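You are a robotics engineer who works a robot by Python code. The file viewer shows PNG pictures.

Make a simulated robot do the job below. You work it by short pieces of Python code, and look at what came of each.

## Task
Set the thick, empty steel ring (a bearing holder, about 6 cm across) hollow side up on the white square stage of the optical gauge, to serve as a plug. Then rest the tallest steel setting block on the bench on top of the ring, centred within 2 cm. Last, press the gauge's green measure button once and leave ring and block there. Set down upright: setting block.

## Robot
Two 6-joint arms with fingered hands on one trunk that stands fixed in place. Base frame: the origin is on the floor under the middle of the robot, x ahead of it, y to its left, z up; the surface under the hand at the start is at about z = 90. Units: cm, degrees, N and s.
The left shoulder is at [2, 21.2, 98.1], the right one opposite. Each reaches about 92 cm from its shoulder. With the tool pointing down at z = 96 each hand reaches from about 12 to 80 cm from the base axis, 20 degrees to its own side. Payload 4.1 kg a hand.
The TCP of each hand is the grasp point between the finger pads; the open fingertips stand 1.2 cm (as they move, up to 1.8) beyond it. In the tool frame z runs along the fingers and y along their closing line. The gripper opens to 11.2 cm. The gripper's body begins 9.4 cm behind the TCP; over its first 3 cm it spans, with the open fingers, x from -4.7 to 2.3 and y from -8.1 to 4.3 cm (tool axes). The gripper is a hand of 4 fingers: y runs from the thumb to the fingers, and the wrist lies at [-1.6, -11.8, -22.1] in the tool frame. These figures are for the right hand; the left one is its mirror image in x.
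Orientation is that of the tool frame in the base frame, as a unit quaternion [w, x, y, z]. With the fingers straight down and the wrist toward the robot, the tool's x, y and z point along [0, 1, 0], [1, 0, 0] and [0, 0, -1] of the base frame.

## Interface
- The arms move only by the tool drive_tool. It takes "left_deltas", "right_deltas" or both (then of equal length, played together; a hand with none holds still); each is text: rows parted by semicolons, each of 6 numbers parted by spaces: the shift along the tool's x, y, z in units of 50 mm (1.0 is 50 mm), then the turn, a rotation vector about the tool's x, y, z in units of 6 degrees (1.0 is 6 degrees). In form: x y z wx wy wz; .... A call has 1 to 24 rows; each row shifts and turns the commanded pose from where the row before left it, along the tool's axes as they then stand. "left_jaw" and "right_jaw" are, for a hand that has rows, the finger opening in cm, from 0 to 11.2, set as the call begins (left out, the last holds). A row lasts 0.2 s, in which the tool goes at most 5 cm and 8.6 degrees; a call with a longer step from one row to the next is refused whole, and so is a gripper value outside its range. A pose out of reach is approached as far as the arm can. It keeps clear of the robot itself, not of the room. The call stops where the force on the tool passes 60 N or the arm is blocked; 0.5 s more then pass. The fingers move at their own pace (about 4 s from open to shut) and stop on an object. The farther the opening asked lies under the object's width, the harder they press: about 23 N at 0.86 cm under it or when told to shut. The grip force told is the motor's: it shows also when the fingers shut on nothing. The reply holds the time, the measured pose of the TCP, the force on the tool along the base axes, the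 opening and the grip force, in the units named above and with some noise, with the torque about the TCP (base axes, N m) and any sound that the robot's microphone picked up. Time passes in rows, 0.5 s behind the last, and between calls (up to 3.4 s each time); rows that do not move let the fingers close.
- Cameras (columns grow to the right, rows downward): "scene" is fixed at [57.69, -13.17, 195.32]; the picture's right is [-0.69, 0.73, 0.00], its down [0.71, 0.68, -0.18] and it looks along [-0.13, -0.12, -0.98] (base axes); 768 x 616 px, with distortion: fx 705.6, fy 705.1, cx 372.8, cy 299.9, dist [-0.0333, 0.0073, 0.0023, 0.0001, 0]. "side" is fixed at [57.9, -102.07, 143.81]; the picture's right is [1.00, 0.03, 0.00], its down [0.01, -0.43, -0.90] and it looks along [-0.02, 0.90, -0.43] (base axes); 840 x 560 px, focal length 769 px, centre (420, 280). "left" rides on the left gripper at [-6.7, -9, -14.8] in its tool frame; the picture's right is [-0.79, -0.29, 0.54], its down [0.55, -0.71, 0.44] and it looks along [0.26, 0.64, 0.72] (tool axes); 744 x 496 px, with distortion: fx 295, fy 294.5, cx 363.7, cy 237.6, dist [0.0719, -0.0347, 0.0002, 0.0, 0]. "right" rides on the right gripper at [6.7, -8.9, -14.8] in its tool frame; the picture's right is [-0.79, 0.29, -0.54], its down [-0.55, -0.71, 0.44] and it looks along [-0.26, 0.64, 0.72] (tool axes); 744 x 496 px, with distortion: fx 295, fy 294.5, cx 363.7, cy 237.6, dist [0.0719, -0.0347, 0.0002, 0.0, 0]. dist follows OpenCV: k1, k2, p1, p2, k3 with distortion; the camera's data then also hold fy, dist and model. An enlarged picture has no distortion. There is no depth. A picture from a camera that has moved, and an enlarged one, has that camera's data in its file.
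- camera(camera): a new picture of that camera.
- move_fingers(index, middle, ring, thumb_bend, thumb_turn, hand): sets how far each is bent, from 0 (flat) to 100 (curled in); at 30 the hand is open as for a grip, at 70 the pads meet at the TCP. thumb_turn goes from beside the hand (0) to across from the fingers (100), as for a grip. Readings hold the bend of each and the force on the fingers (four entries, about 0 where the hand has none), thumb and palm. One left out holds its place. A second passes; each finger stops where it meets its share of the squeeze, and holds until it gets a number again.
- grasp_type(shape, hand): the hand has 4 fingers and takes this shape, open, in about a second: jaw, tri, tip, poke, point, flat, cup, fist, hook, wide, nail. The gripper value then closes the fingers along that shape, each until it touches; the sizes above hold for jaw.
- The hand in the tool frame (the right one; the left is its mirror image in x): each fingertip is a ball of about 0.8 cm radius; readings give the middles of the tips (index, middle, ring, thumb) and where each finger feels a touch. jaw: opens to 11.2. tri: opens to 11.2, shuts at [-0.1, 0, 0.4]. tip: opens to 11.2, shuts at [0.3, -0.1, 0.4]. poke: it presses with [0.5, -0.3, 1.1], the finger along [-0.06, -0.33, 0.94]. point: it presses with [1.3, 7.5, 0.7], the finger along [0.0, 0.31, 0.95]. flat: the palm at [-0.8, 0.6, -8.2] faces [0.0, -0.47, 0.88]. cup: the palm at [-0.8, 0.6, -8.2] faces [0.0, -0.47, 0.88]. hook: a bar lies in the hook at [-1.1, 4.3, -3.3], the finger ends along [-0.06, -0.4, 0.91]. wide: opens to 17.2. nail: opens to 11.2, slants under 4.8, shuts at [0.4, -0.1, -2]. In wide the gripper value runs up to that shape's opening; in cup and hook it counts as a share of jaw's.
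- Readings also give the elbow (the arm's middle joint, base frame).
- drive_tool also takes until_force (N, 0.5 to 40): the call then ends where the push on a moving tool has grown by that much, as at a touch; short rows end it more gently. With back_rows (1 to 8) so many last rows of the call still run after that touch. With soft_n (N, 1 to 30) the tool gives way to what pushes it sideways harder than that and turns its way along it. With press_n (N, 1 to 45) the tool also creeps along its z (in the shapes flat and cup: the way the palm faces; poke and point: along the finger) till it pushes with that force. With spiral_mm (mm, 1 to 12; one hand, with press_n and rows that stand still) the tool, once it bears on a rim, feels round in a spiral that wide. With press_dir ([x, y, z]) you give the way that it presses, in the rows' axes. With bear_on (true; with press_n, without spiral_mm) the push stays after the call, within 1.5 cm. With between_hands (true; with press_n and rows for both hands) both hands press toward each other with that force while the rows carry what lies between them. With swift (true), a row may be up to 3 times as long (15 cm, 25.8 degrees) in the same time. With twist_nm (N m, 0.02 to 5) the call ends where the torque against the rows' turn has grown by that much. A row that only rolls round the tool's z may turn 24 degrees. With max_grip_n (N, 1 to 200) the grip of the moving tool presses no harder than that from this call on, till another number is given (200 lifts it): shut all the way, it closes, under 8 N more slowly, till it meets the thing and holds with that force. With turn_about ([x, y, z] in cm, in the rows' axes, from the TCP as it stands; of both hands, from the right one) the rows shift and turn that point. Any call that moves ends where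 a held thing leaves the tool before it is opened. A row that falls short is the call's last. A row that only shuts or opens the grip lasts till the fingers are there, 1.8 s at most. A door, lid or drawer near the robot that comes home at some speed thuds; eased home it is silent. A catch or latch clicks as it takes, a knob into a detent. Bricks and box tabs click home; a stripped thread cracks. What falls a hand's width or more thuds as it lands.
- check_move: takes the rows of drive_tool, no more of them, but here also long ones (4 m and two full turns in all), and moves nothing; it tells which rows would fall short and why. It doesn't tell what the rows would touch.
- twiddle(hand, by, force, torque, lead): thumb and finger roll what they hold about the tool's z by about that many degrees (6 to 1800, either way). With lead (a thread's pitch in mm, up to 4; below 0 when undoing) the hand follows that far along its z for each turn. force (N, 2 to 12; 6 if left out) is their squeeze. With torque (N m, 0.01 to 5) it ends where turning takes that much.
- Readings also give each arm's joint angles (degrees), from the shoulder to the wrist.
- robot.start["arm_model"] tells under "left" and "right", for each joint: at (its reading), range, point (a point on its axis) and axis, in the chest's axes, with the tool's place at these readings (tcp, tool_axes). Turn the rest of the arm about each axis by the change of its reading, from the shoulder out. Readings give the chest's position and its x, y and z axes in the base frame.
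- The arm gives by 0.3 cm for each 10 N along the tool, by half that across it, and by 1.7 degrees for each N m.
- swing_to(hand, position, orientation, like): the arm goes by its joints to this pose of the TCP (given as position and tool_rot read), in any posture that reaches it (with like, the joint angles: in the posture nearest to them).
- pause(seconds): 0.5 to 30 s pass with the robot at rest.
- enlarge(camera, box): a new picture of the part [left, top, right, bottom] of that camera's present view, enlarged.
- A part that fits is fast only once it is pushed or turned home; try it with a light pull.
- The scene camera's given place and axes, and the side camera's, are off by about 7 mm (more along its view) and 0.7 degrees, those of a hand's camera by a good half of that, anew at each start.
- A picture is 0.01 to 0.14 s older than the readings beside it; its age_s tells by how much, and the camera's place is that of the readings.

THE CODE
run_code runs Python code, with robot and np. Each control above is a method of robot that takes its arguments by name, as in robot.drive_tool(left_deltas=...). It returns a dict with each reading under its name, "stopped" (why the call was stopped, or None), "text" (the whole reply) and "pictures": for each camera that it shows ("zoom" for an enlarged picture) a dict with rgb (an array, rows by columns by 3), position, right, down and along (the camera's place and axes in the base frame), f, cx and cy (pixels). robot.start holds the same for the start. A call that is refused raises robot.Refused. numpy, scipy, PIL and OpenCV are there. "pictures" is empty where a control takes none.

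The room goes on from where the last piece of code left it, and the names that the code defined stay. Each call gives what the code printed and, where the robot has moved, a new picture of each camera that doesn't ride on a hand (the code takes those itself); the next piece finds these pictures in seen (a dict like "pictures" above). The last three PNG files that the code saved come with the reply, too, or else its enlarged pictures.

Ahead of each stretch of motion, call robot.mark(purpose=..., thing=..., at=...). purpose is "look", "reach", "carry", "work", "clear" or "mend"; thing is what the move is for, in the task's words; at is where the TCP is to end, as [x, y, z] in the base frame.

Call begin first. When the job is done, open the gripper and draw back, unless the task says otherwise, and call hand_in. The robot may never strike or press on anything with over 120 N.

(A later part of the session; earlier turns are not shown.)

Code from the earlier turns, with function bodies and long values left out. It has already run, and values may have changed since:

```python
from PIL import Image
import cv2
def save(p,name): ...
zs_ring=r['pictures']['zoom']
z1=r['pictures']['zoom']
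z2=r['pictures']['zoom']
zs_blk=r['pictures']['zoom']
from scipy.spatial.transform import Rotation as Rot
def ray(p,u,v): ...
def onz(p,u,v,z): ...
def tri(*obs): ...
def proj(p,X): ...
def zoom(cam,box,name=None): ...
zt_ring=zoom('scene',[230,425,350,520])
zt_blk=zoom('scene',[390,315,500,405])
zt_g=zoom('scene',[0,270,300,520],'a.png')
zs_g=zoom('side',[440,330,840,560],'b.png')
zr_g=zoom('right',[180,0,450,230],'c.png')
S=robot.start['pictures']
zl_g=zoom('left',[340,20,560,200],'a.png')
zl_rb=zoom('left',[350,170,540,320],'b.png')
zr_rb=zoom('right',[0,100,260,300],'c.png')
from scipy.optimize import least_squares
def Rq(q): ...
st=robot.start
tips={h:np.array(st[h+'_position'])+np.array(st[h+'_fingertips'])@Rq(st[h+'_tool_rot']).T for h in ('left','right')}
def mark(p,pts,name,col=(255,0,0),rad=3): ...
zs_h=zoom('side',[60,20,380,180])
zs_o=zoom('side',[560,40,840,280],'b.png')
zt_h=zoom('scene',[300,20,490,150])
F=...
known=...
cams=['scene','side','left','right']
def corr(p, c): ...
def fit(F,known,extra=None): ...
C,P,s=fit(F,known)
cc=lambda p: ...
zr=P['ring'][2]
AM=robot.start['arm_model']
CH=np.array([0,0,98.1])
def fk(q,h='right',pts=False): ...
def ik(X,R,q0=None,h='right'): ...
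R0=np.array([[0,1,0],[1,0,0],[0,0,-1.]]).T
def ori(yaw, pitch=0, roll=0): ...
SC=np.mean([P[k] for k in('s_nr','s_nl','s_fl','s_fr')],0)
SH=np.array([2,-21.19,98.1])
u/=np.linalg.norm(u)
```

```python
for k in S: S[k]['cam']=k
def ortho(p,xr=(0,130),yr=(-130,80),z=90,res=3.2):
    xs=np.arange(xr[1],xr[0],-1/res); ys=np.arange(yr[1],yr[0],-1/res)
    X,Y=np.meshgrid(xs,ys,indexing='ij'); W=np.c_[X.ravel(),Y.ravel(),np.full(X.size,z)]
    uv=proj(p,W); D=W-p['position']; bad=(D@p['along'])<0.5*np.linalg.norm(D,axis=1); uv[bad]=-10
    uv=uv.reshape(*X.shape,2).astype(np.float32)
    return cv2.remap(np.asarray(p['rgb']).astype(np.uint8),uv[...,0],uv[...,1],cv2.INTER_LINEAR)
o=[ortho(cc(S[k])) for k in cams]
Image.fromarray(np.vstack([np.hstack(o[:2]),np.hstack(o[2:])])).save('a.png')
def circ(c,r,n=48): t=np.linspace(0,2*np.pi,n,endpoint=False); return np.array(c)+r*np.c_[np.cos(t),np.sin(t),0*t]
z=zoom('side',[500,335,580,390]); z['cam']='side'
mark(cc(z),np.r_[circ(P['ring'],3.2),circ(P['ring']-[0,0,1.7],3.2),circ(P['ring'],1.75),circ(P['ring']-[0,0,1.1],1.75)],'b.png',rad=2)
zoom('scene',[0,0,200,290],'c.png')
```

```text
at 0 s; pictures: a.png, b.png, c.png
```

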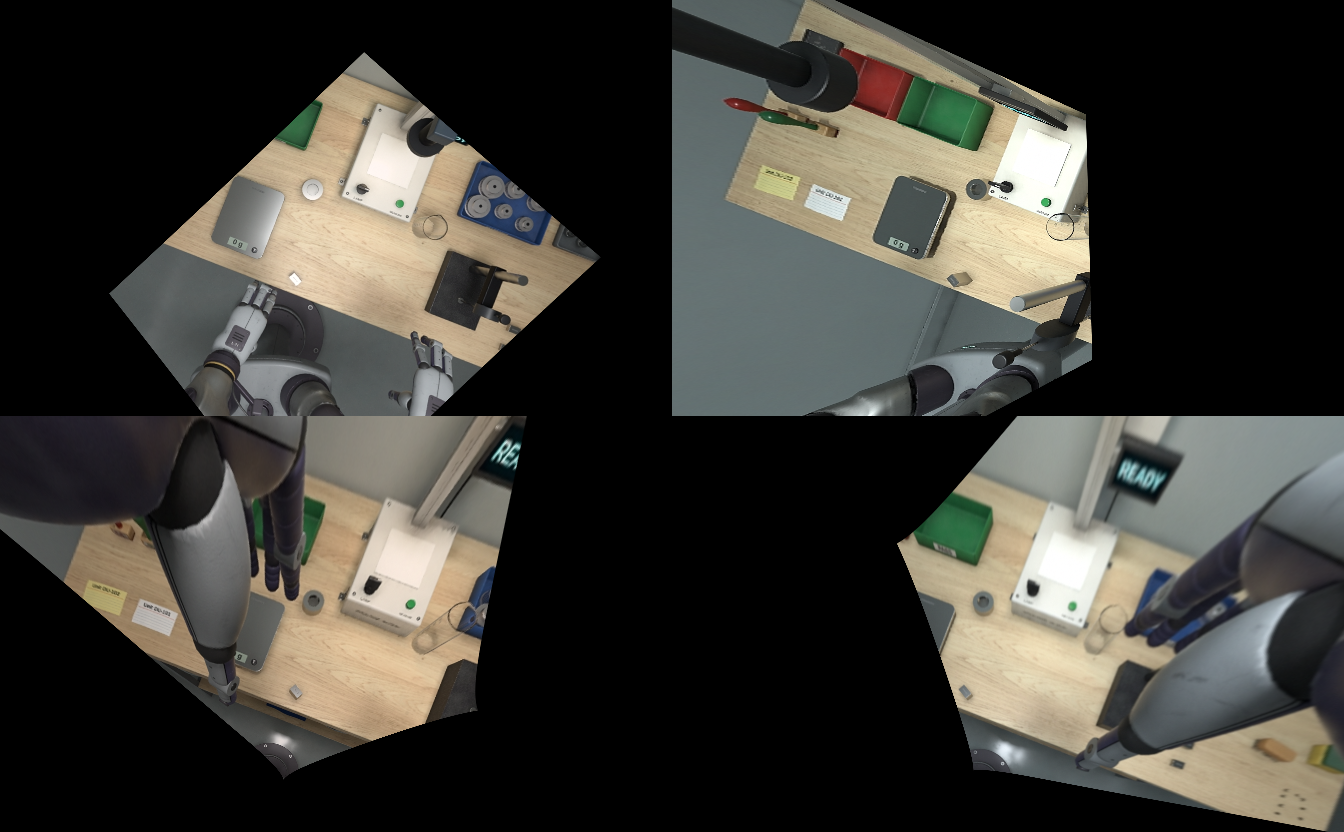

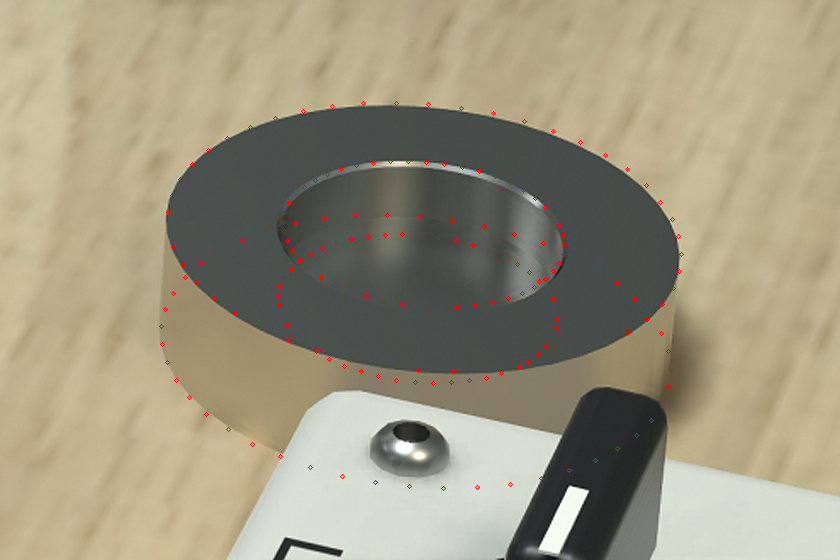

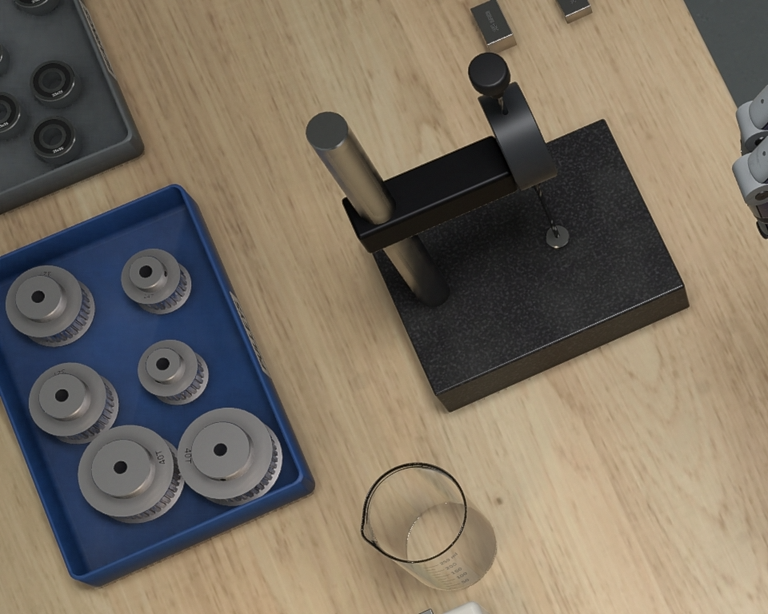

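```python
from scipy.spatial.transform import Slerp
from scipy.interpolate import PchipInterpolator
last=robot.start
def pose(r=None):
    r=r or last; return np.array(r['right_position'],float),Rq(r['right_tool_rot'])
def rows_from(p0,poses):
    out=[];X,R=p0
    for X2,R2 in poses:
        d=R.T@(np.array(X2)-X)/5; w=np.degrees(Rot.from_matrix(R.T@R2).as_rotvec())/6
        out.append(' '.join('%.4f'%a for a in np.r_[d,w])); X,R=np.array(X2,float),R2
    return '; '.join(out)
def path(ways,v=3.5,w=6.0,n=None,ease=True):
    X=np.array([a for a,b in ways],float); RR=Rot.from_matrix([b for a,b in ways])
    seg=[max(np.linalg.norm(X[i+1]-X[i])/v,np.degrees((RR[i].inv()*RR[i+1]).magnitude())/w,1e-3) for i in range(len(X)-1)]
    s=np.r_[0,np.cumsum(seg)]
    n=n or int(np.ceil(s[-1]))+(2 if ease else 0)
    wt=np.ones(n)
    if ease and n>=4: wt[[0,-1]]=.35; wt[[1,-2]]=.75
    t=np.minimum(np.cumsum(wt)/wt.sum()*s[-1],s[-1])
    return list(zip(PchipInterpolator(s,X)(t),Slerp(s,RR)(t).as_matrix()))
def wtips(r=None):
    r=r or last; X,R=pose(r); return X+np.array(r['right_fingertips'])@R.T
def show(r):
    print('stopped',r['stopped'],'t',r['time'])
    for k in ('position','tool_rot','ft_force','wrist_torque','grip_width','grasp_force','bend','finger forces','fingertips','joint angles'): print(' ',k,r.get('right_'+k))
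    print('  other:',[l for l in r['text'].split('\n') if not l.startswith(('left_','chest','time')) and l.split(':')[0] not in ['right_'+k for k in ('position','tool_rot','ft_force','wrist_torque','grip_width','grasp_force','bend','finger forces','fingertips','joint angles')]])
    print('  tips world',wtips(r).round(2).tolist())
cmd=pose()
def go(poses,**kw):
    global last,cmd
    last=robot.drive_tool(right_deltas=rows_from(cmd,poses),**kw)
    cmd=pose() if last['stopped'] else (np.array(poses[-1][0],float),poses[-1][1])
    show(last); return last
def chk(poses): print(robot.check_move(right_deltas=rows_from(cmd,poses))['text'])
Rg=ori(-25,5,8)
pre=(np.array([69.6,-17.2,97.5]),Rg)
chk([pre,(np.array([70.7,-17.4,92.0]),Rg),(np.array([70.7,-18,101.0]),Rg),(np.array([74,-33,102.0]),ori(-31,9,8)),(SC-1.5*u+[0,0,4.5],ori(-34,8,8)),(SC-1.5*u+[0,0,2.0],ori(-34,5,8))])
for f in (.3,.4,.5,.6):
    X=cmd[0]+f*(pre[0]-cmd[0]); R=Slerp([0,1],Rot.from_matrix([cmd[1],Rg]))(f).as_matrix()
    q=dict(S['right']); q['position']=X+R@[6.7,-8.9,-14.8]
    for k in('right','down','along'): q[k]=R@cmd[1].T@S['right'][k]
    print(f,X,proj(q,[[35,-88,90],[45,-95,90],[50,-110,90],P['ring']]).round(0).tolist())
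```

```text
every row is in reach
right fingertips at the last pose, as now bent (base frame): [[83.3, -43.8, 97.4], [82.1, -45.7, 97.1], [80.8, -47.7, 97.1], [72.1, -37.7, 96.3]]
0.3 [ 42.27 -29.55 118.24] [[537.0, 402.0], [537.0, 351.0], [562.0, 332.0], [184.0, 171.0]]
0.4 [ 46.17 -27.78 115.28] [[570.0, 426.0], [565.0, 369.0], [588.0, 346.0], [196.0, 187.0]]
0.5 [ 50.08 -26.02 112.31] [[607.0, 451.0], [597.0, 388.0], [618.0, 362.0], [210.0, 203.0]]
0.6 [ 53.98 -24.26 109.35] [[647.0, 478.0], [633.0, 409.0], [650.0, 378.0], [226.0, 221.0]]
at 0 s; pictures: scene, side
```

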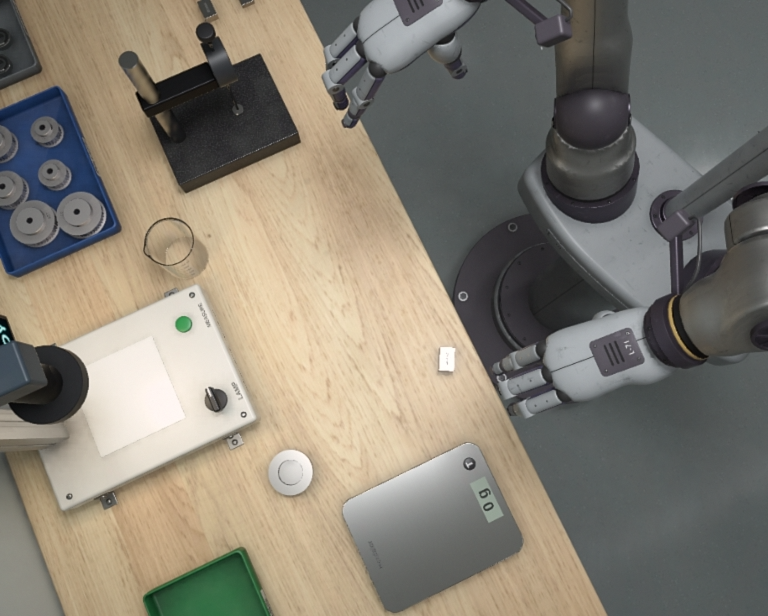

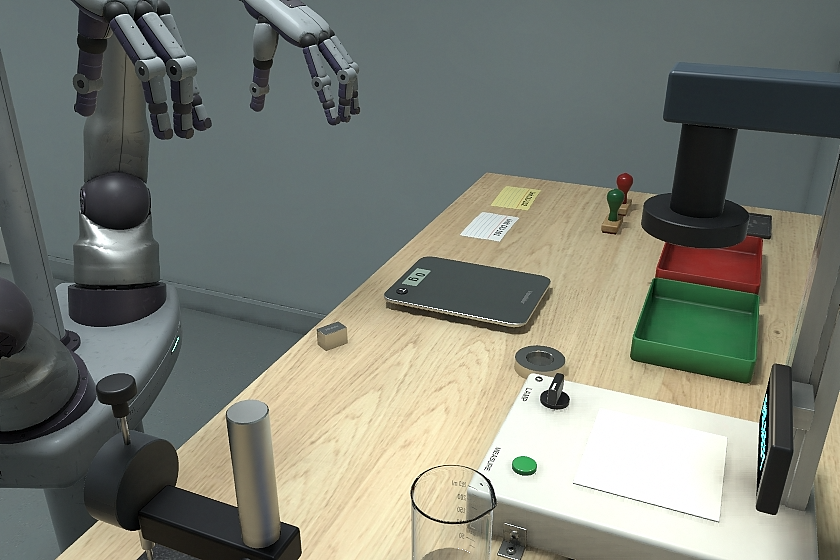

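```python
robot.mark(purpose='reach',thing='steel ring (bearing holder)',at=[70.7,-17.4,92.0])
last=robot.grasp_type(shape='tri',hand='right'); show(last)
f=.37
mid=(cmd[0]+f*(pre[0]-cmd[0]),Slerp([0,1],Rot.from_matrix([cmd[1],Rg]))(f).as_matrix())
go(path([cmd,mid]),right_jaw=8.8)
pm=robot.camera(camera='right')['pictures']['right']; pm['cam']='right'; save(pm,'a.png')
zm1=zoom('right',[440,320,680,495],'b.png'); zm1['cam']='right'
zm2=zoom('right',[150,70,430,260],'c.png'); zm2['cam']='right'
```

```text
stopped None t 0.9
  position [30.55, -34.84, 127.13]
  tool_rot [0.0, 0.847, 0.532, 0.0]
  ft_force [-0.1, 0.8, -0.3]
  wrist_torque [0.0, -0.03, -0.04]
  grip_width 11.16
  grasp_force 0.1
  bend [30.0, 30.0, 90.0, 30.0, 97.0]
  finger forces [0.1, 0.1, 0.0, 0.0, 0.1, 0.0]
  fingertips [[1.2, 6.25, 0.47], [-1.1, 6.43, 0.47], [-2.81, -1.83, -3.83], [-0.06, -6.36, 0.23]]
  joint angles [-37.9, -15.9, 0.0, 92.2, -48.0, 92.9, 49.9]
  other: ['right_shape: tri', 'right_elbow: [-3.25, -37.78, 131.32]']
  tips world [[36.7, -36.47, 126.66], [35.86, -38.62, 126.66], [27.68, -36.58, 130.96], [24.79, -32.13, 126.9]]
stopped None t 3.0
  position [44.83, -28.35, 116.2]
  tool_rot [-0.002, 0.845, 0.535, 0.029]
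  ft_force [0.3, -0.3, 1.0]
  wrist_torque [0.03, 0.07, -0.01]
  grip_width 8.72
  grasp_force 0.1
  bend [38.0, 39.0, 94.0, 39.0, 98.0]
  finger forces [0.1, 0.0, 0.0, 0.0, 0.0, 0.0]
  fingertips [[1.01, 5.22, 0.41], [-1.08, 5.22, 0.46], [-2.75, -2.14, -4.53], [-0.04, -5.27, 0.3]]
  joint angles [-24.6, -2.0, 0.0, 105.8, -50.8, 61.8, 63.7]
  other: ['right_shape: tri', 'right_elbow: [4.13, -32.87, 133.47]', "right joints allow a turn about the tool's z of: [80.0, -120.0]"]
  tips world [[50.0, -29.66, 115.99], [49.11, -31.54, 115.83], [41.51, -30.07, 120.52], [40.07, -26.12, 115.75]]
at 3 s; pictures: scene, side, a.png, b.png, c.png
```

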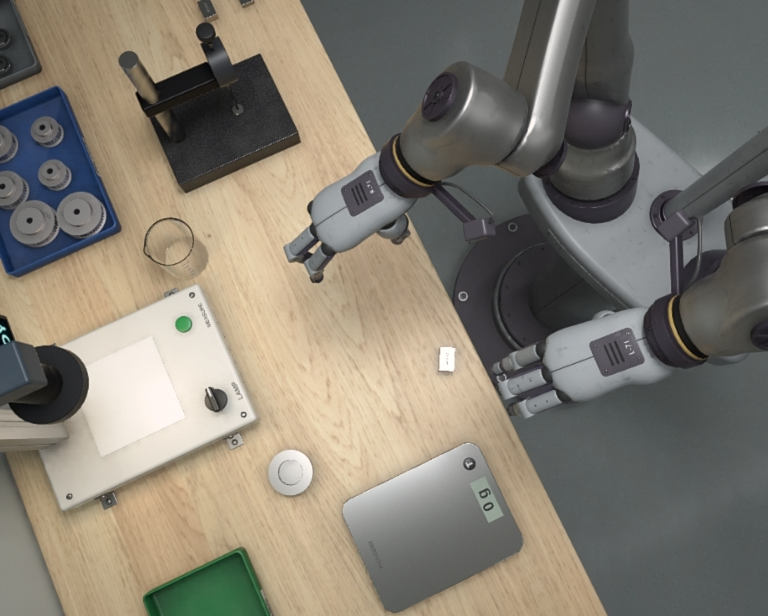

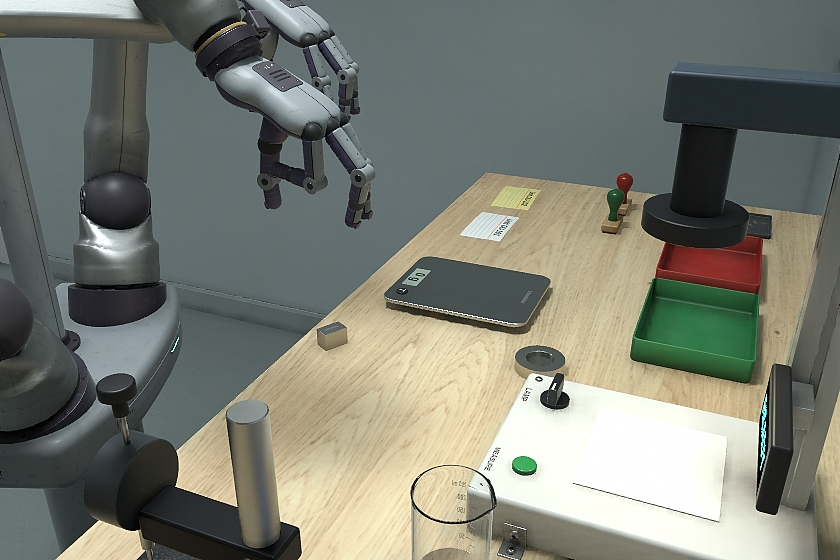

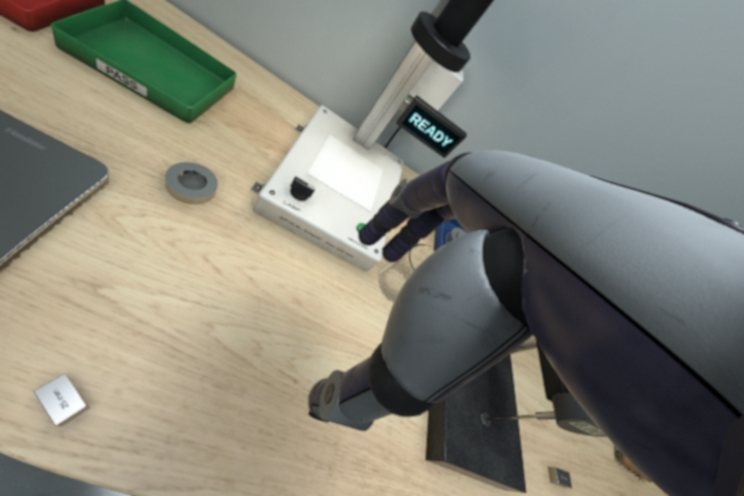

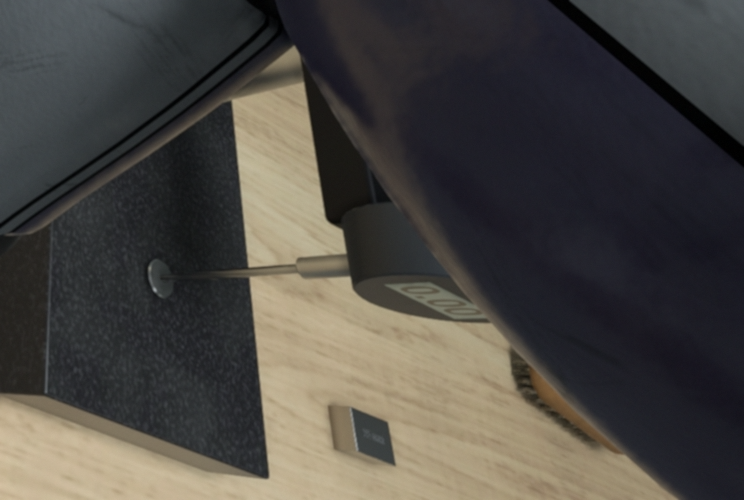

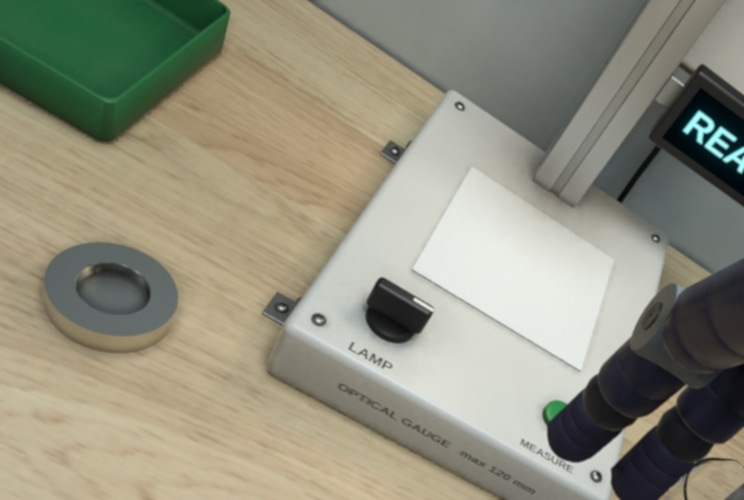

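```python
zm3=zoom('right',[10,355,120,440],'c.png'); zm3['cam']='right'
for n,(a,b) in {'s_nr':(581,368),'s_nl':(413,269),'s_fl':(470,167),'s_fr':(614,259),'screw_nl':(319,319),'screw_fl':(460,106),'screw_nr':(596,476),'ring':(113.5,288)}.items(): F[n].append((zm2,a,b))
ex=lambda P:[(P['ring'][2]-1.7-P['b1b'][2])/.05]+[(P['b1'][2]-P[k][2])/.02 for k in('b2','b3','b4')]
C,P,s=fit(F,known,ex); print(2*s.cost,len(s.fun)-len(s.x))
for n in ('ring','b1b','s_nr','button'): print(n,P[n])
go(path([cmd,pre]))
pp=robot.camera(camera='right')['pictures']['right']; pp['cam']='right'; save(pp,'a.png')
uv=proj(cc(pp),P['ring'])[0]; print(uv)
zp=zoom('right',[uv[0]-90,uv[1]-60,uv[0]+90,uv[1]+60]); zp['cam']='right'
mark(cc(zp),np.r_[circ(P['ring'],3.2),circ(P['ring'],1.8),[P['ring']]],'b.png',rad=2)
```

```text
149.42743087772564 116
ring [ 70.84 -17.04  91.33]
b1b [ 42.56 -13.74  89.71]
s_nr [ 70.78 -45.14  94.97]
button [ 66.31 -42.94  95.27]
stopped None t 5.9
  position [69.67, -16.98, 97.4]
  tool_rot [-0.002, 0.84, 0.537, 0.082]
  ft_force [-0.3, 0.7, 0.3]
  wrist_torque [0.0, 0.01, -0.03]
  grip_width 8.73
  grasp_force 0.1
  bend [38.0, 39.0, 94.0, 39.0, 98.0]
  finger forces [0.0, 0.1, 0.1, 0.0, 0.0, 0.0]
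  fingertips [[1.01, 5.22, 0.41], [-1.08, 5.22, 0.46], [-2.75, -2.14, -4.53], [-0.04, -5.27, 0.3]]
  joint angles [-14.7, 39.6, 0.0, 88.1, -72.7, 36.9, 90.1]
  other: ['right_shape: tri', 'right_elbow: [27.78, -23.79, 125.07]', "right joints allow a turn about the tool's z of: [20.0, -20.0]"]
  tips world [[74.85, -18.24, 97.58], [74.0, -20.12, 97.24], [66.0, -18.97, 101.3], [64.94, -14.76, 96.65]]
[323.91 320.01]
at 6 s; pictures: scene, side, c.png, a.png, b.png
```

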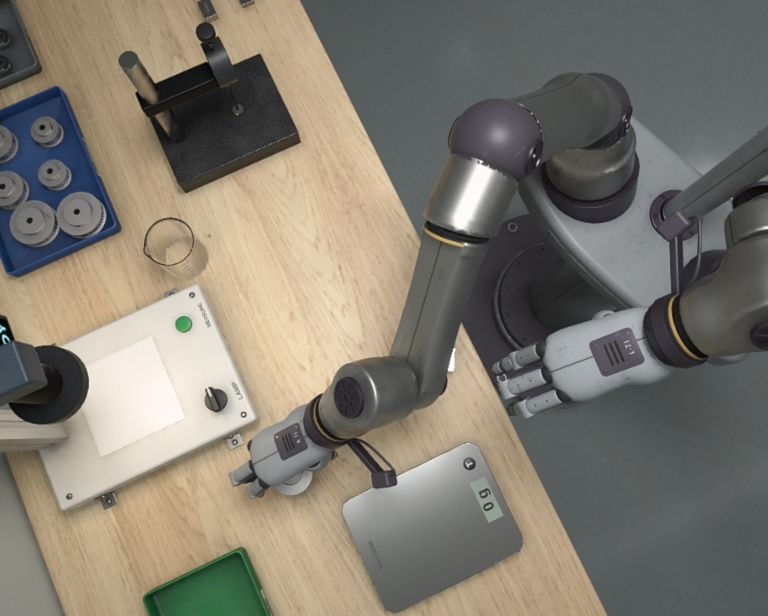

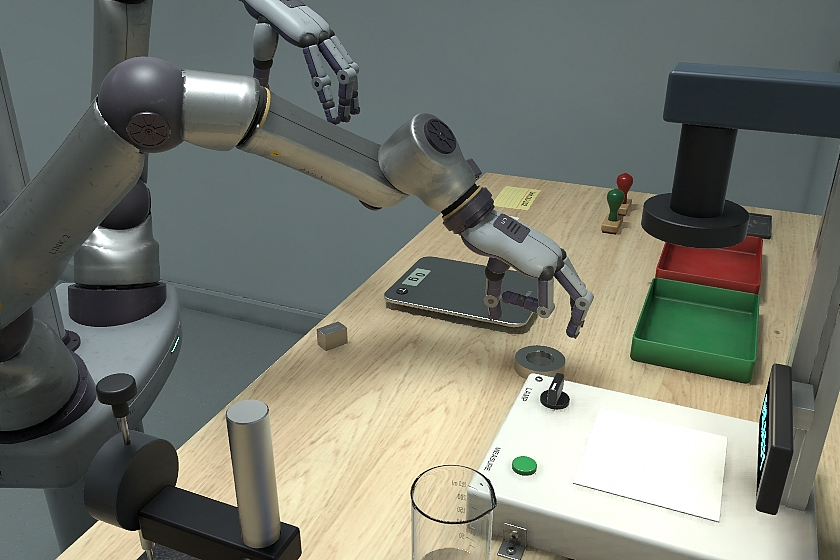

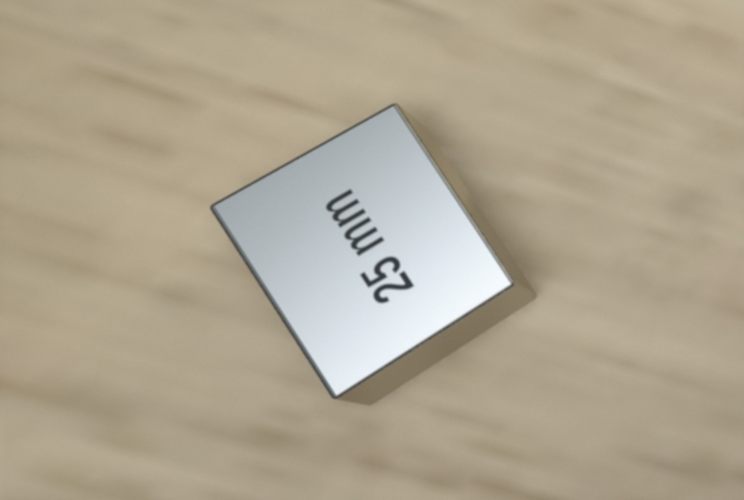

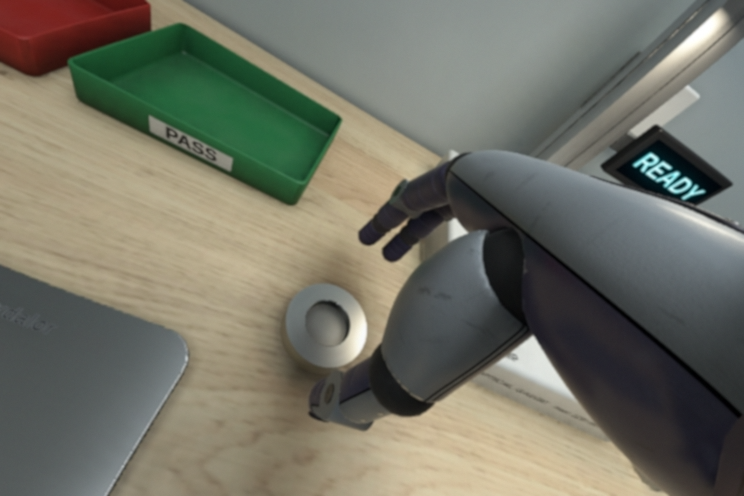

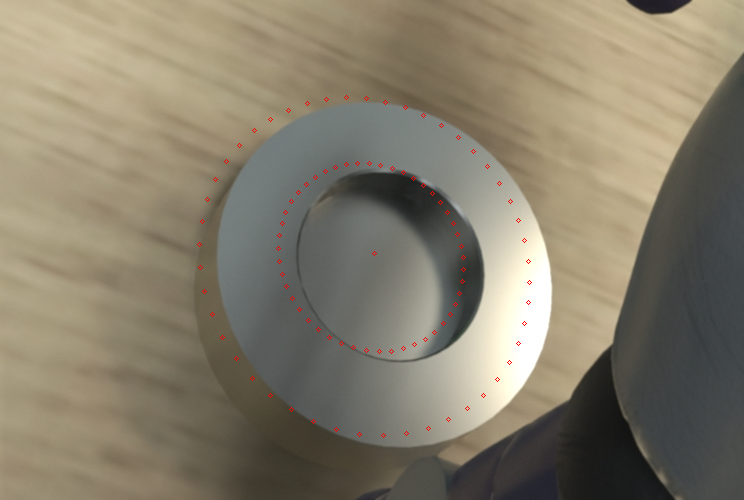

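```python
F['ring'].append((zp,393.5,262))
for n,(a,b) in {'b1':(513,284),'b2':(334,398),'b3':(211,207),'b4':(396,104),'b1b':(537,296),'b2b':(369,405)}.items(): F[n].append((zm3,a,b))
wt=wtips(); print(proj(cc(pp),wt), proj(pp,wt))
zf=zoom('right',[300,190,450,290]); zf['cam']='right'
C,P,s=fit(F,known,ex); print(2*s.cost,len(s.fun)-len(s.x))
for c in cams: print(c,C[c][:3],np.degrees(C[c][3:]))
for n in P: print(n,P[n])
mark(cc(zf),wt,'a.png')
mark(cc(zp),np.r_[circ(P['ring'],3.2),circ(P['ring'],1.8),[P['ring']]],'b.png',rad=2)
zs2=zoom('side',[460,260,640,380]); zs2['cam']='side'; mark(cc(zs2),wt,'c.png')
print(onz(zp,393.5,262,91.7),onz(cc(zp),393.5,262,91.7))
```

```text
[[367.43 234.15]
 [389.34 250.36]
 [442.93 342.57]
 [323.18 394.23]] [[367.38 231.1 ]
 [388.98 246.96]
 [442.89 335.3 ]
 [326.41 386.94]]
191.93545167532253 130
scene [ 0.12  0.27 -0.74] [-0.12 -0.1  -0.46]
side [0.48 0.13 0.13] [-0.31 -0.53 -0.19]
left [-0.    0.02  0.34] [ 0.21 -0.4  -0.38]
right [-0.03 -0.06  0.48] [ 0.45 -0.43 -0.44]
s_nr [ 70.68 -44.95  95.11]
s_nl [ 75.17 -32.96  95.1 ]
s_fl [ 87.25 -37.5   95.1 ]
s_fr [ 82.69 -49.57  95.11]
button [ 66.22 -42.79  95.42]
screw_nl [ 69.21 -27.31  95.07]
screw_nr [ 62.47 -45.14  95.07]
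screw_fl [ 94.04 -36.77  95.06]
ring [ 70.6  -17.06  91.58]
b1 [ 42.48 -13.87  92.48]
b2 [ 41.11 -12.22  92.48]
b3 [ 43.73 -10.05  92.47]
b4 [ 45.11 -11.69  92.47]
b1b [ 42.49 -13.87  89.98]
b2b [ 41.11 -12.2   90.  ]
[ 70.21 -17.17  91.7 ] [ 70.58 -17.1   91.7 ]
at 6 s; pictures: a.png, b.png, c.png
```

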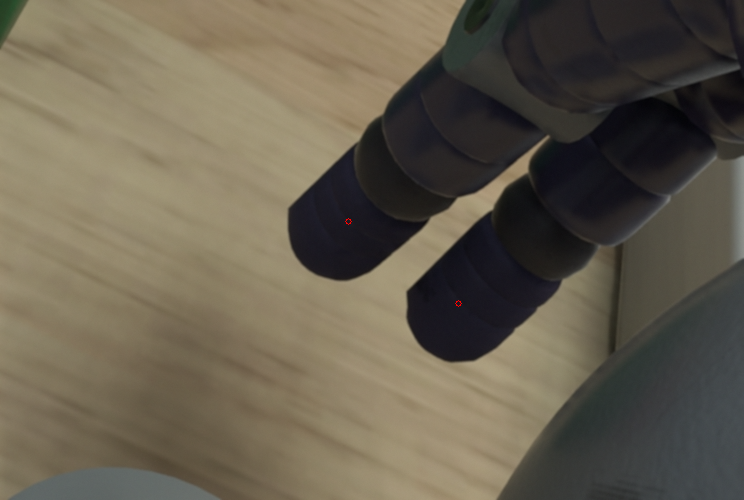

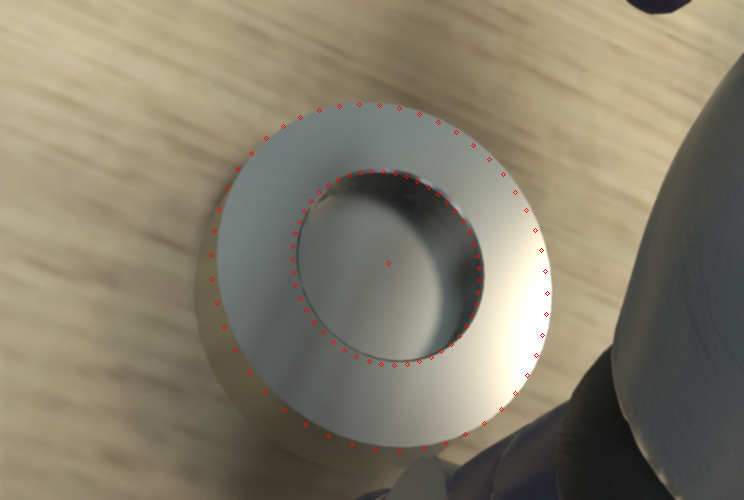

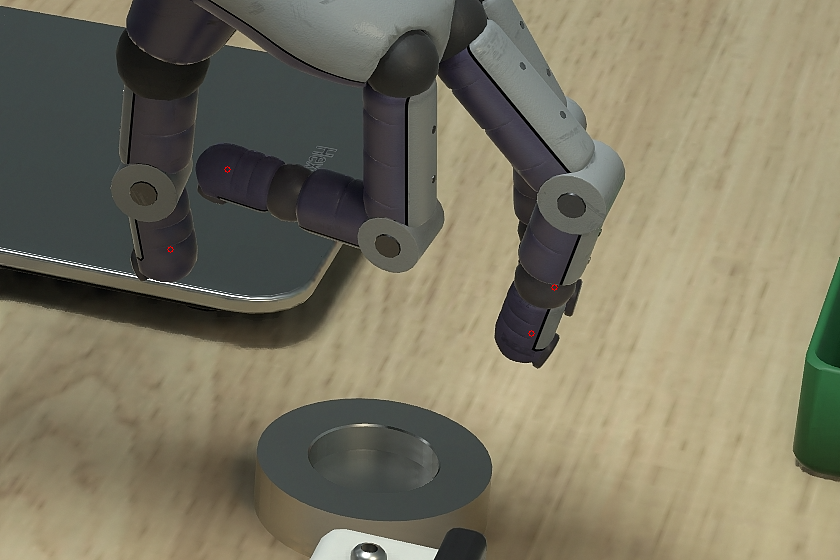

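```python
Rg=ori(-25,4.5,8)
cmd=(pose()[0],cmd[1])
G=np.array([70.55,-17.1,0])-Rg@[-.04,-.06,.35]; G[2]=91.47
print(G)
go(path([cmd,(G+[-.05,0,2.2],Rg),(G,Rg)],n=6,ease=False),until_force=3.5)
zs3=zoom('side',[480,310,620,400],'a.png'); zs3['cam']='side'
zq=zoom('right',[250,200,490,440],'b.png')
```

```text
[ 70.58 -17.12  91.47]
stopped stopped in row 6 (right hand): the force on the tool changed by as much as was asked; the commanded pose now lies on the row's line, as far along as the tool got t 9.1
  position [70.61, -17.27, 91.68]
  tool_rot [-0.006, 0.839, 0.538, 0.081]
  ft_force [-0.9, 0.9, 0.5]
  wrist_torque [0.01, 0.02, 0.01]
  grip_width 8.72
  grasp_force 0.0
  bend [38.0, 39.0, 94.0, 39.0, 98.0]
  finger forces [0.0, 0.0, 0.0, 0.0, 0.6, 0.0]
  fingertips [[1.01, 5.22, 0.41], [-1.08, 5.22, 0.46], [-2.75, -2.14, -4.53], [0.11, -5.15, 0.33]]
  joint angles [-11.0, 43.9, 0.0, 90.7, -83.3, 32.6, 100.4]
  other: ['right_shape: tri', 'right_touch: [-, -, -, [-0.56, -5.76, 1.2]]', 'right_elbow: [30.06, -24.24, 122.84]', "right joints allow a turn about the tool's z of: [60.0, -30.0]", "stopped in row 6 (right hand): the force on the tool changed by as much as was asked; the commanded pose now lies on the row's line, as far along as the tool got"]
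  tips world [[75.79, -18.52, 91.82], [74.95, -20.4, 91.47], [66.97, -19.29, 95.59], [66.04, -14.97, 90.97]]
at 9 s; pictures: scene, side, a.png, b.png
```

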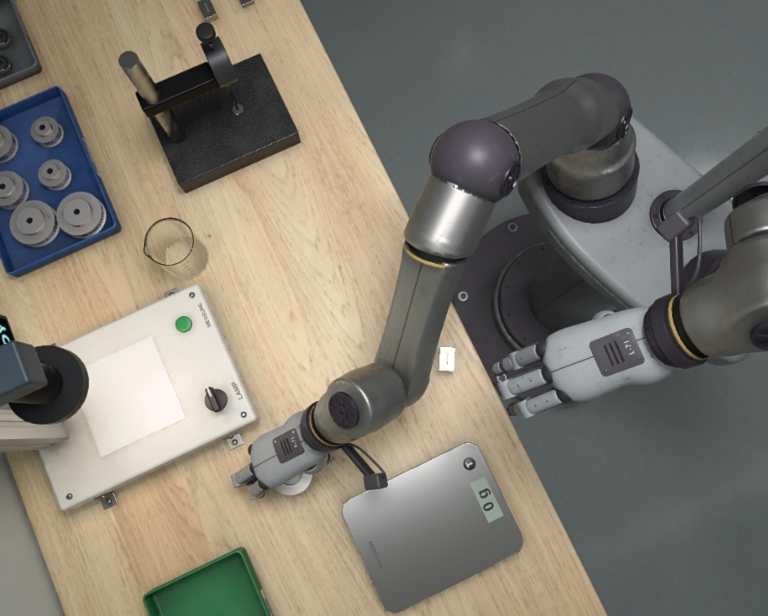

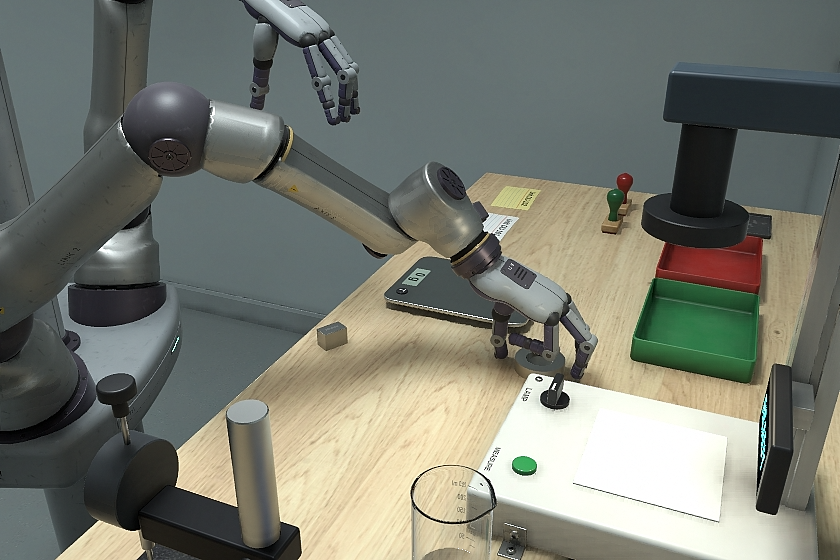

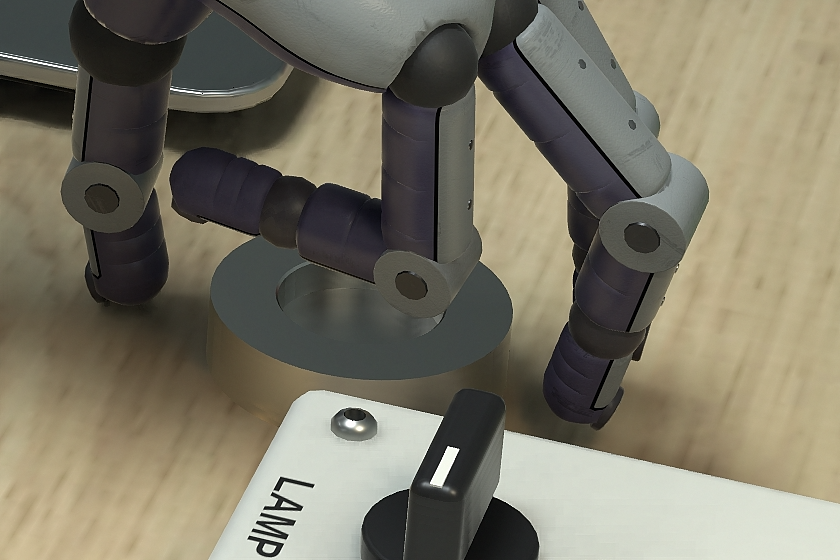

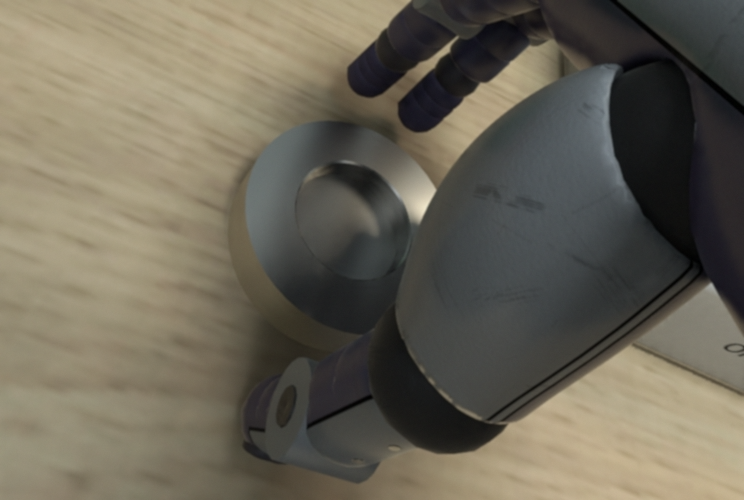

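```python
Rg=ori(-25,3.2,7)
G=np.array([70.58,-17.15,91.6])
go(path([cmd,(G,Rg)],n=2,ease=False)+[(G,Rg)]*4,right_jaw=0,max_grip_n=16)
zs3=zoom('side',[480,310,620,400],'a.png'); zs3['cam']='side'
zq=zoom('right',[250,200,490,440],'b.png'); zq['cam']='right'; zq_pose=pose()
```

```text
stopped None t 10.8
  position [70.56, -17.11, 91.69]
  tool_rot [-0.007, 0.84, 0.538, 0.065]
  ft_force [0.7, 1.5, 0.8]
  wrist_torque [0.01, 0.04, 0.01]
  grip_width 5.62
  grasp_force 16.1
  bend [50.0, 50.0, 96.0, 50.0, 100.0]
  finger forces [6.3, 7.0, 0.0, 0.0, 12.8, 0.0]
  fingertips [[0.92, 3.63, 0.4], [-1.04, 3.53, 0.39], [-2.74, -2.27, -4.95], [0.02, -3.79, 0.26]]
  joint angles [-12.0, 44.6, 0.0, 88.6, -78.5, 34.5, 95.6]
  other: ['right_mean force: [-0.04, -0.15, -0.13]', 'right_shape: tri', 'right_touch: [[0.77, 3.12, 0.38], [-0.87, 3.1, 0.36], -, [0.04, -3.28, 0.46]]', 'right_elbow: [29.98, -23.64, 122.5]', "right joints allow a turn about the tool's z of: [50.0, -20.0]"]
  tips world [[74.27, -17.77, 91.61], [73.37, -19.5, 91.39], [66.87, -19.04, 96.15], [67.16, -15.48, 91.21]]
at 11 s; pictures: scene, side, a.png, b.png
```

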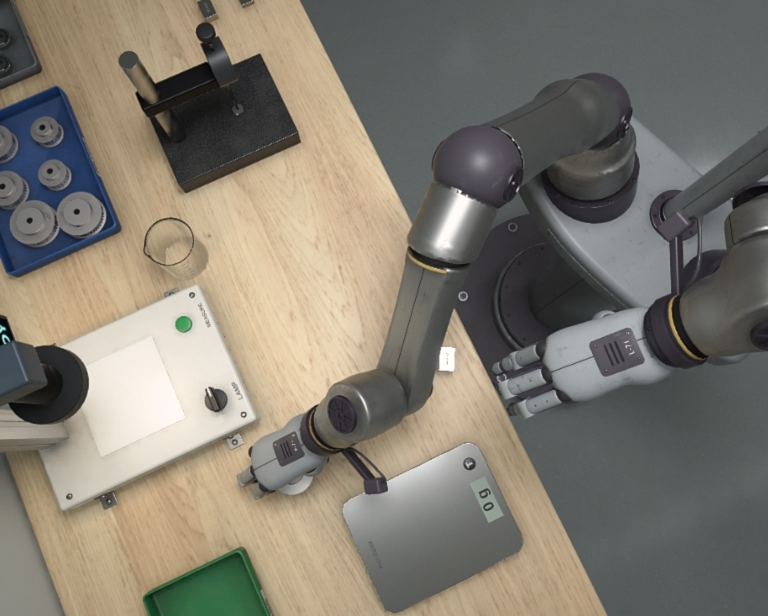

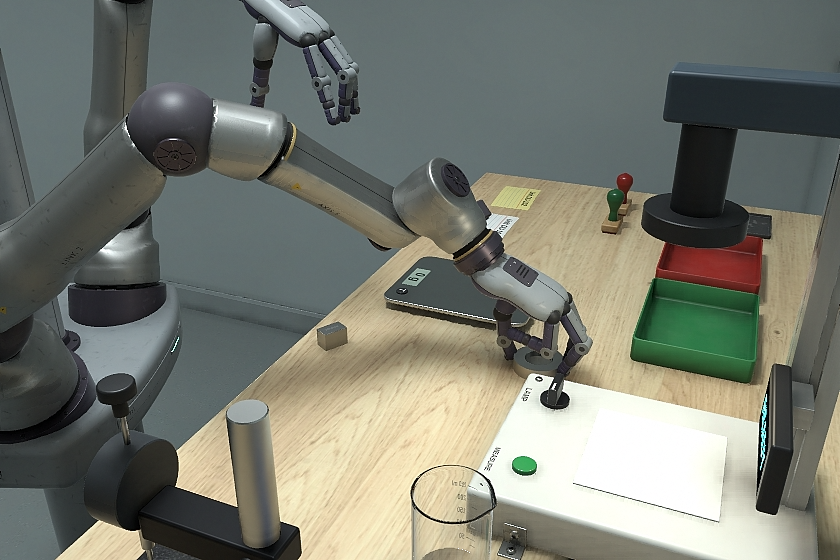

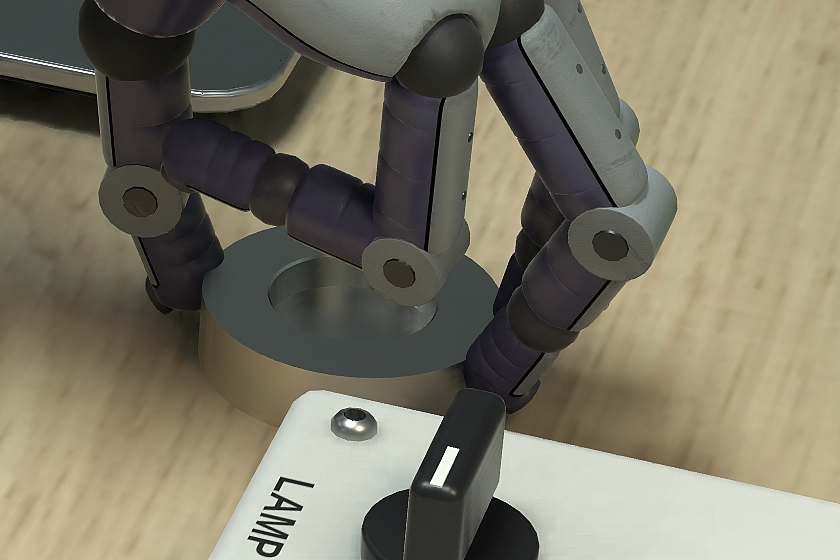

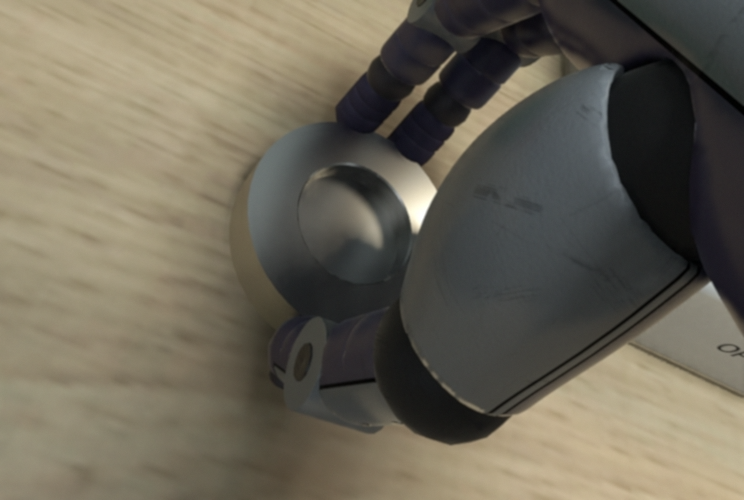

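```python
SC=np.mean([P[k] for k in('s_nr','s_nl','s_fl','s_fr')],0); print(SC)
u=(SC-SH);u[2]=0;u/=np.linalg.norm(u)
T=SC-1.8*u+[0,0,1.72]; Rp=ori(-34,5,8)
ways=[cmd,(G+[0,0,4],Rg),(np.array([71.0,-20.0,100.3]),ori(-26,4,7)),(np.array([73.5,-29.5,102.2]),ori(-30,8,8)),(np.array([76.2,-38,101.0]),ori(-33,9,8)),(T+[-.15,0,1.5],ori(-34,6.5,8))]
pl=path(ways,v=2.6)
q=last['right_joint angles']
for X,R in pl+[(T,Rp)]:
    q,e=ik(X,R,q); W=X+R@[-1.6,-11.8,-22.1]
    print(X,q.round(0),round(e,2),round(np.linalg.norm(W-SH),1),'wrist-optics',round(np.linalg.norm((W-SC)[:2]),1))
chk(pl+[(T,Rp)])
```

```text
[ 78.94 -41.25  95.11]
[ 70.58 -17.15  92.51] [-12.  44.   0.  88. -76.  35.  93.] 0.0 57.4 wrist-optics 33.8
[ 70.58 -17.15  94.37] [-14.  43.   0.  86. -72.  37.  89.] 0.0 57.9 wrist-optics 33.8
[ 70.61 -17.35  96.75] [-15.  42.   0.  83. -67.  39.  84.] 0.0 58.6 wrist-optics 33.7
[ 70.8  -18.7   99.15] [-15.  41.   0.  79. -63.  41.  79.] 0.0 59.4 wrist-optics 32.8
[ 71.07 -20.39 100.49] [-14.  41.   0.  77. -61.  42.  75.] 0.0 59.9 wrist-optics 31.6
[ 71.54 -22.44 101.21] [-12.  40.   0.  76. -62.  42.  75.] 0.0 60.2 wrist-optics 30.3
[ 72.19 -24.89 101.76] [-10.  40.   0.  75. -61.  41.  73.] 0.0 60.6 wrist-optics 28.6
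[ 72.91 -27.46 102.1 ] [ -8.  40.   0.  72. -61.  40.  71.] 0.0 61.1 wrist-optics 26.8
[ 73.61 -29.89 102.2 ] [ -6.  41.   0.  70. -60.  39.  69.] 0.0 61.6 wrist-optics 25.2
[ 74.36 -32.31 102.06] [ -4.  42.   0.  66. -58.  40.  65.] 0.0 62.4 wrist-optics 23.3
[ 75.15 -34.73 101.75] [ -2.  44.   0.  61. -56.  40.  61.] 0.0 63.3 wrist-optics 21.6
[ 75.88 -37.   101.28] [ -1.  46.   0.  57. -53.  40.  58.] 0.0 64.1 wrist-optics 20.1
[ 76.49 -38.96 100.45] [  1.  49.   0.  49. -49.  42.  52.] 0.0 65.0 wrist-optics 18.5
[ 76.89 -40.24  99.06] [  2.  53.   0.  43. -45.  45.  47.] 0.0 65.6 wrist-optics 17.4
[ 77.05 -40.79  98.33] [  3.  54.   0.  40. -43.  46.  45.] 0.0 65.9 wrist-optics 16.9
[ 77.2  -40.79  96.83] [  3.  57.   0.  36. -40.  48.  43.] 0.0 66.2 wrist-optics 16.2
every row is in reach
right fingertips at the last pose, as now bent (base frame): [[80.7, -42.0, 97.1], [79.6, -43.7, 96.8], [73.1, -42.1, 101.4], [74.1, -38.7, 96.4]]
at 11 s; pictures: scene, side
```

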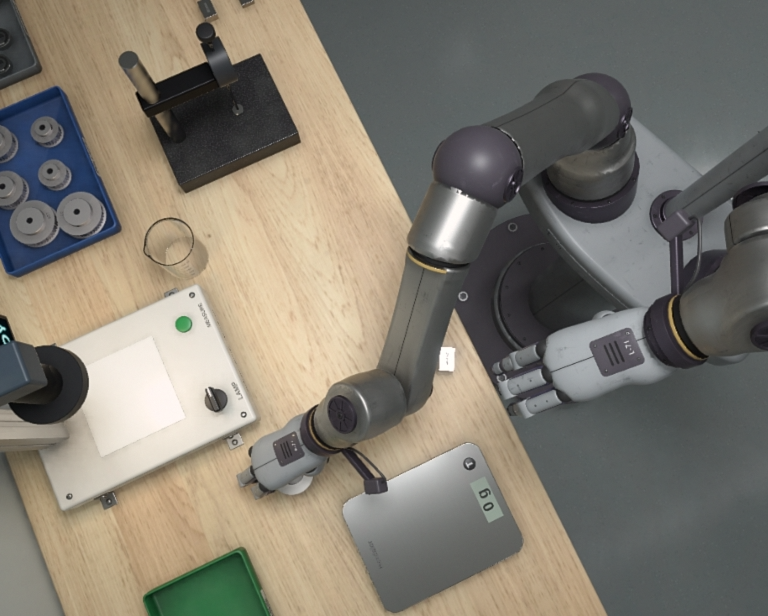

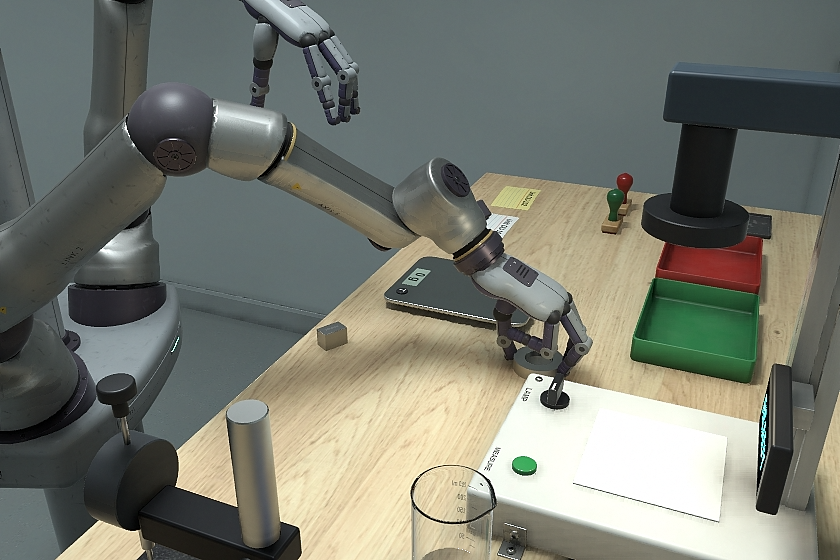

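```python
robot.mark(purpose='carry',thing='steel ring (bearing holder)',at=[float(a) for a in T.round(1)])
go(pl)
zs4=zoom('side',[540,370,740,520],'a.png'); zs4['cam']='side'
zq2=zoom('right',[250,200,490,440],'b.png'); zq2['cam']='right'
```

```text
stopped None t 14.2
  position [76.78, -40.87, 98.49]
  tool_rot [0.018, 0.877, 0.472, 0.088]
  ft_force [0.9, -0.6, -0.2]
  wrist_torque [0.01, 0.01, 0.01]
  grip_width 5.42
  grasp_force 15.9
  bend [51.0, 51.0, 100.0, 50.0, 100.0]
  finger forces [7.8, 8.3, 0.0, 0.0, 16.0, 0.1]
  fingertips [[1.02, 3.42, 0.52], [-1.17, 3.45, 0.47], [-2.78, -2.44, -6.3], [0.02, -3.79, 0.26]]
  joint angles [2.8, 53.6, 0.0, 41.1, -43.4, 45.4, 45.7]
  other: ['right_shape: tri', 'right_touch: [[0.85, 2.96, 0.34], [-0.94, 2.97, 0.41], -, [-0.05, -3.26, 0.43]]', 'right_elbow: [33.97, -29.12, 115.68]', "right joints allow a turn about the tool's z of: [10.0, -20.0]"]
  tips world [[80.24, -41.89, 98.51], [79.08, -43.73, 98.26], [72.19, -42.15, 104.03], [73.71, -38.74, 97.8]]
at 14 s; pictures: scene, side, a.png, b.png
```

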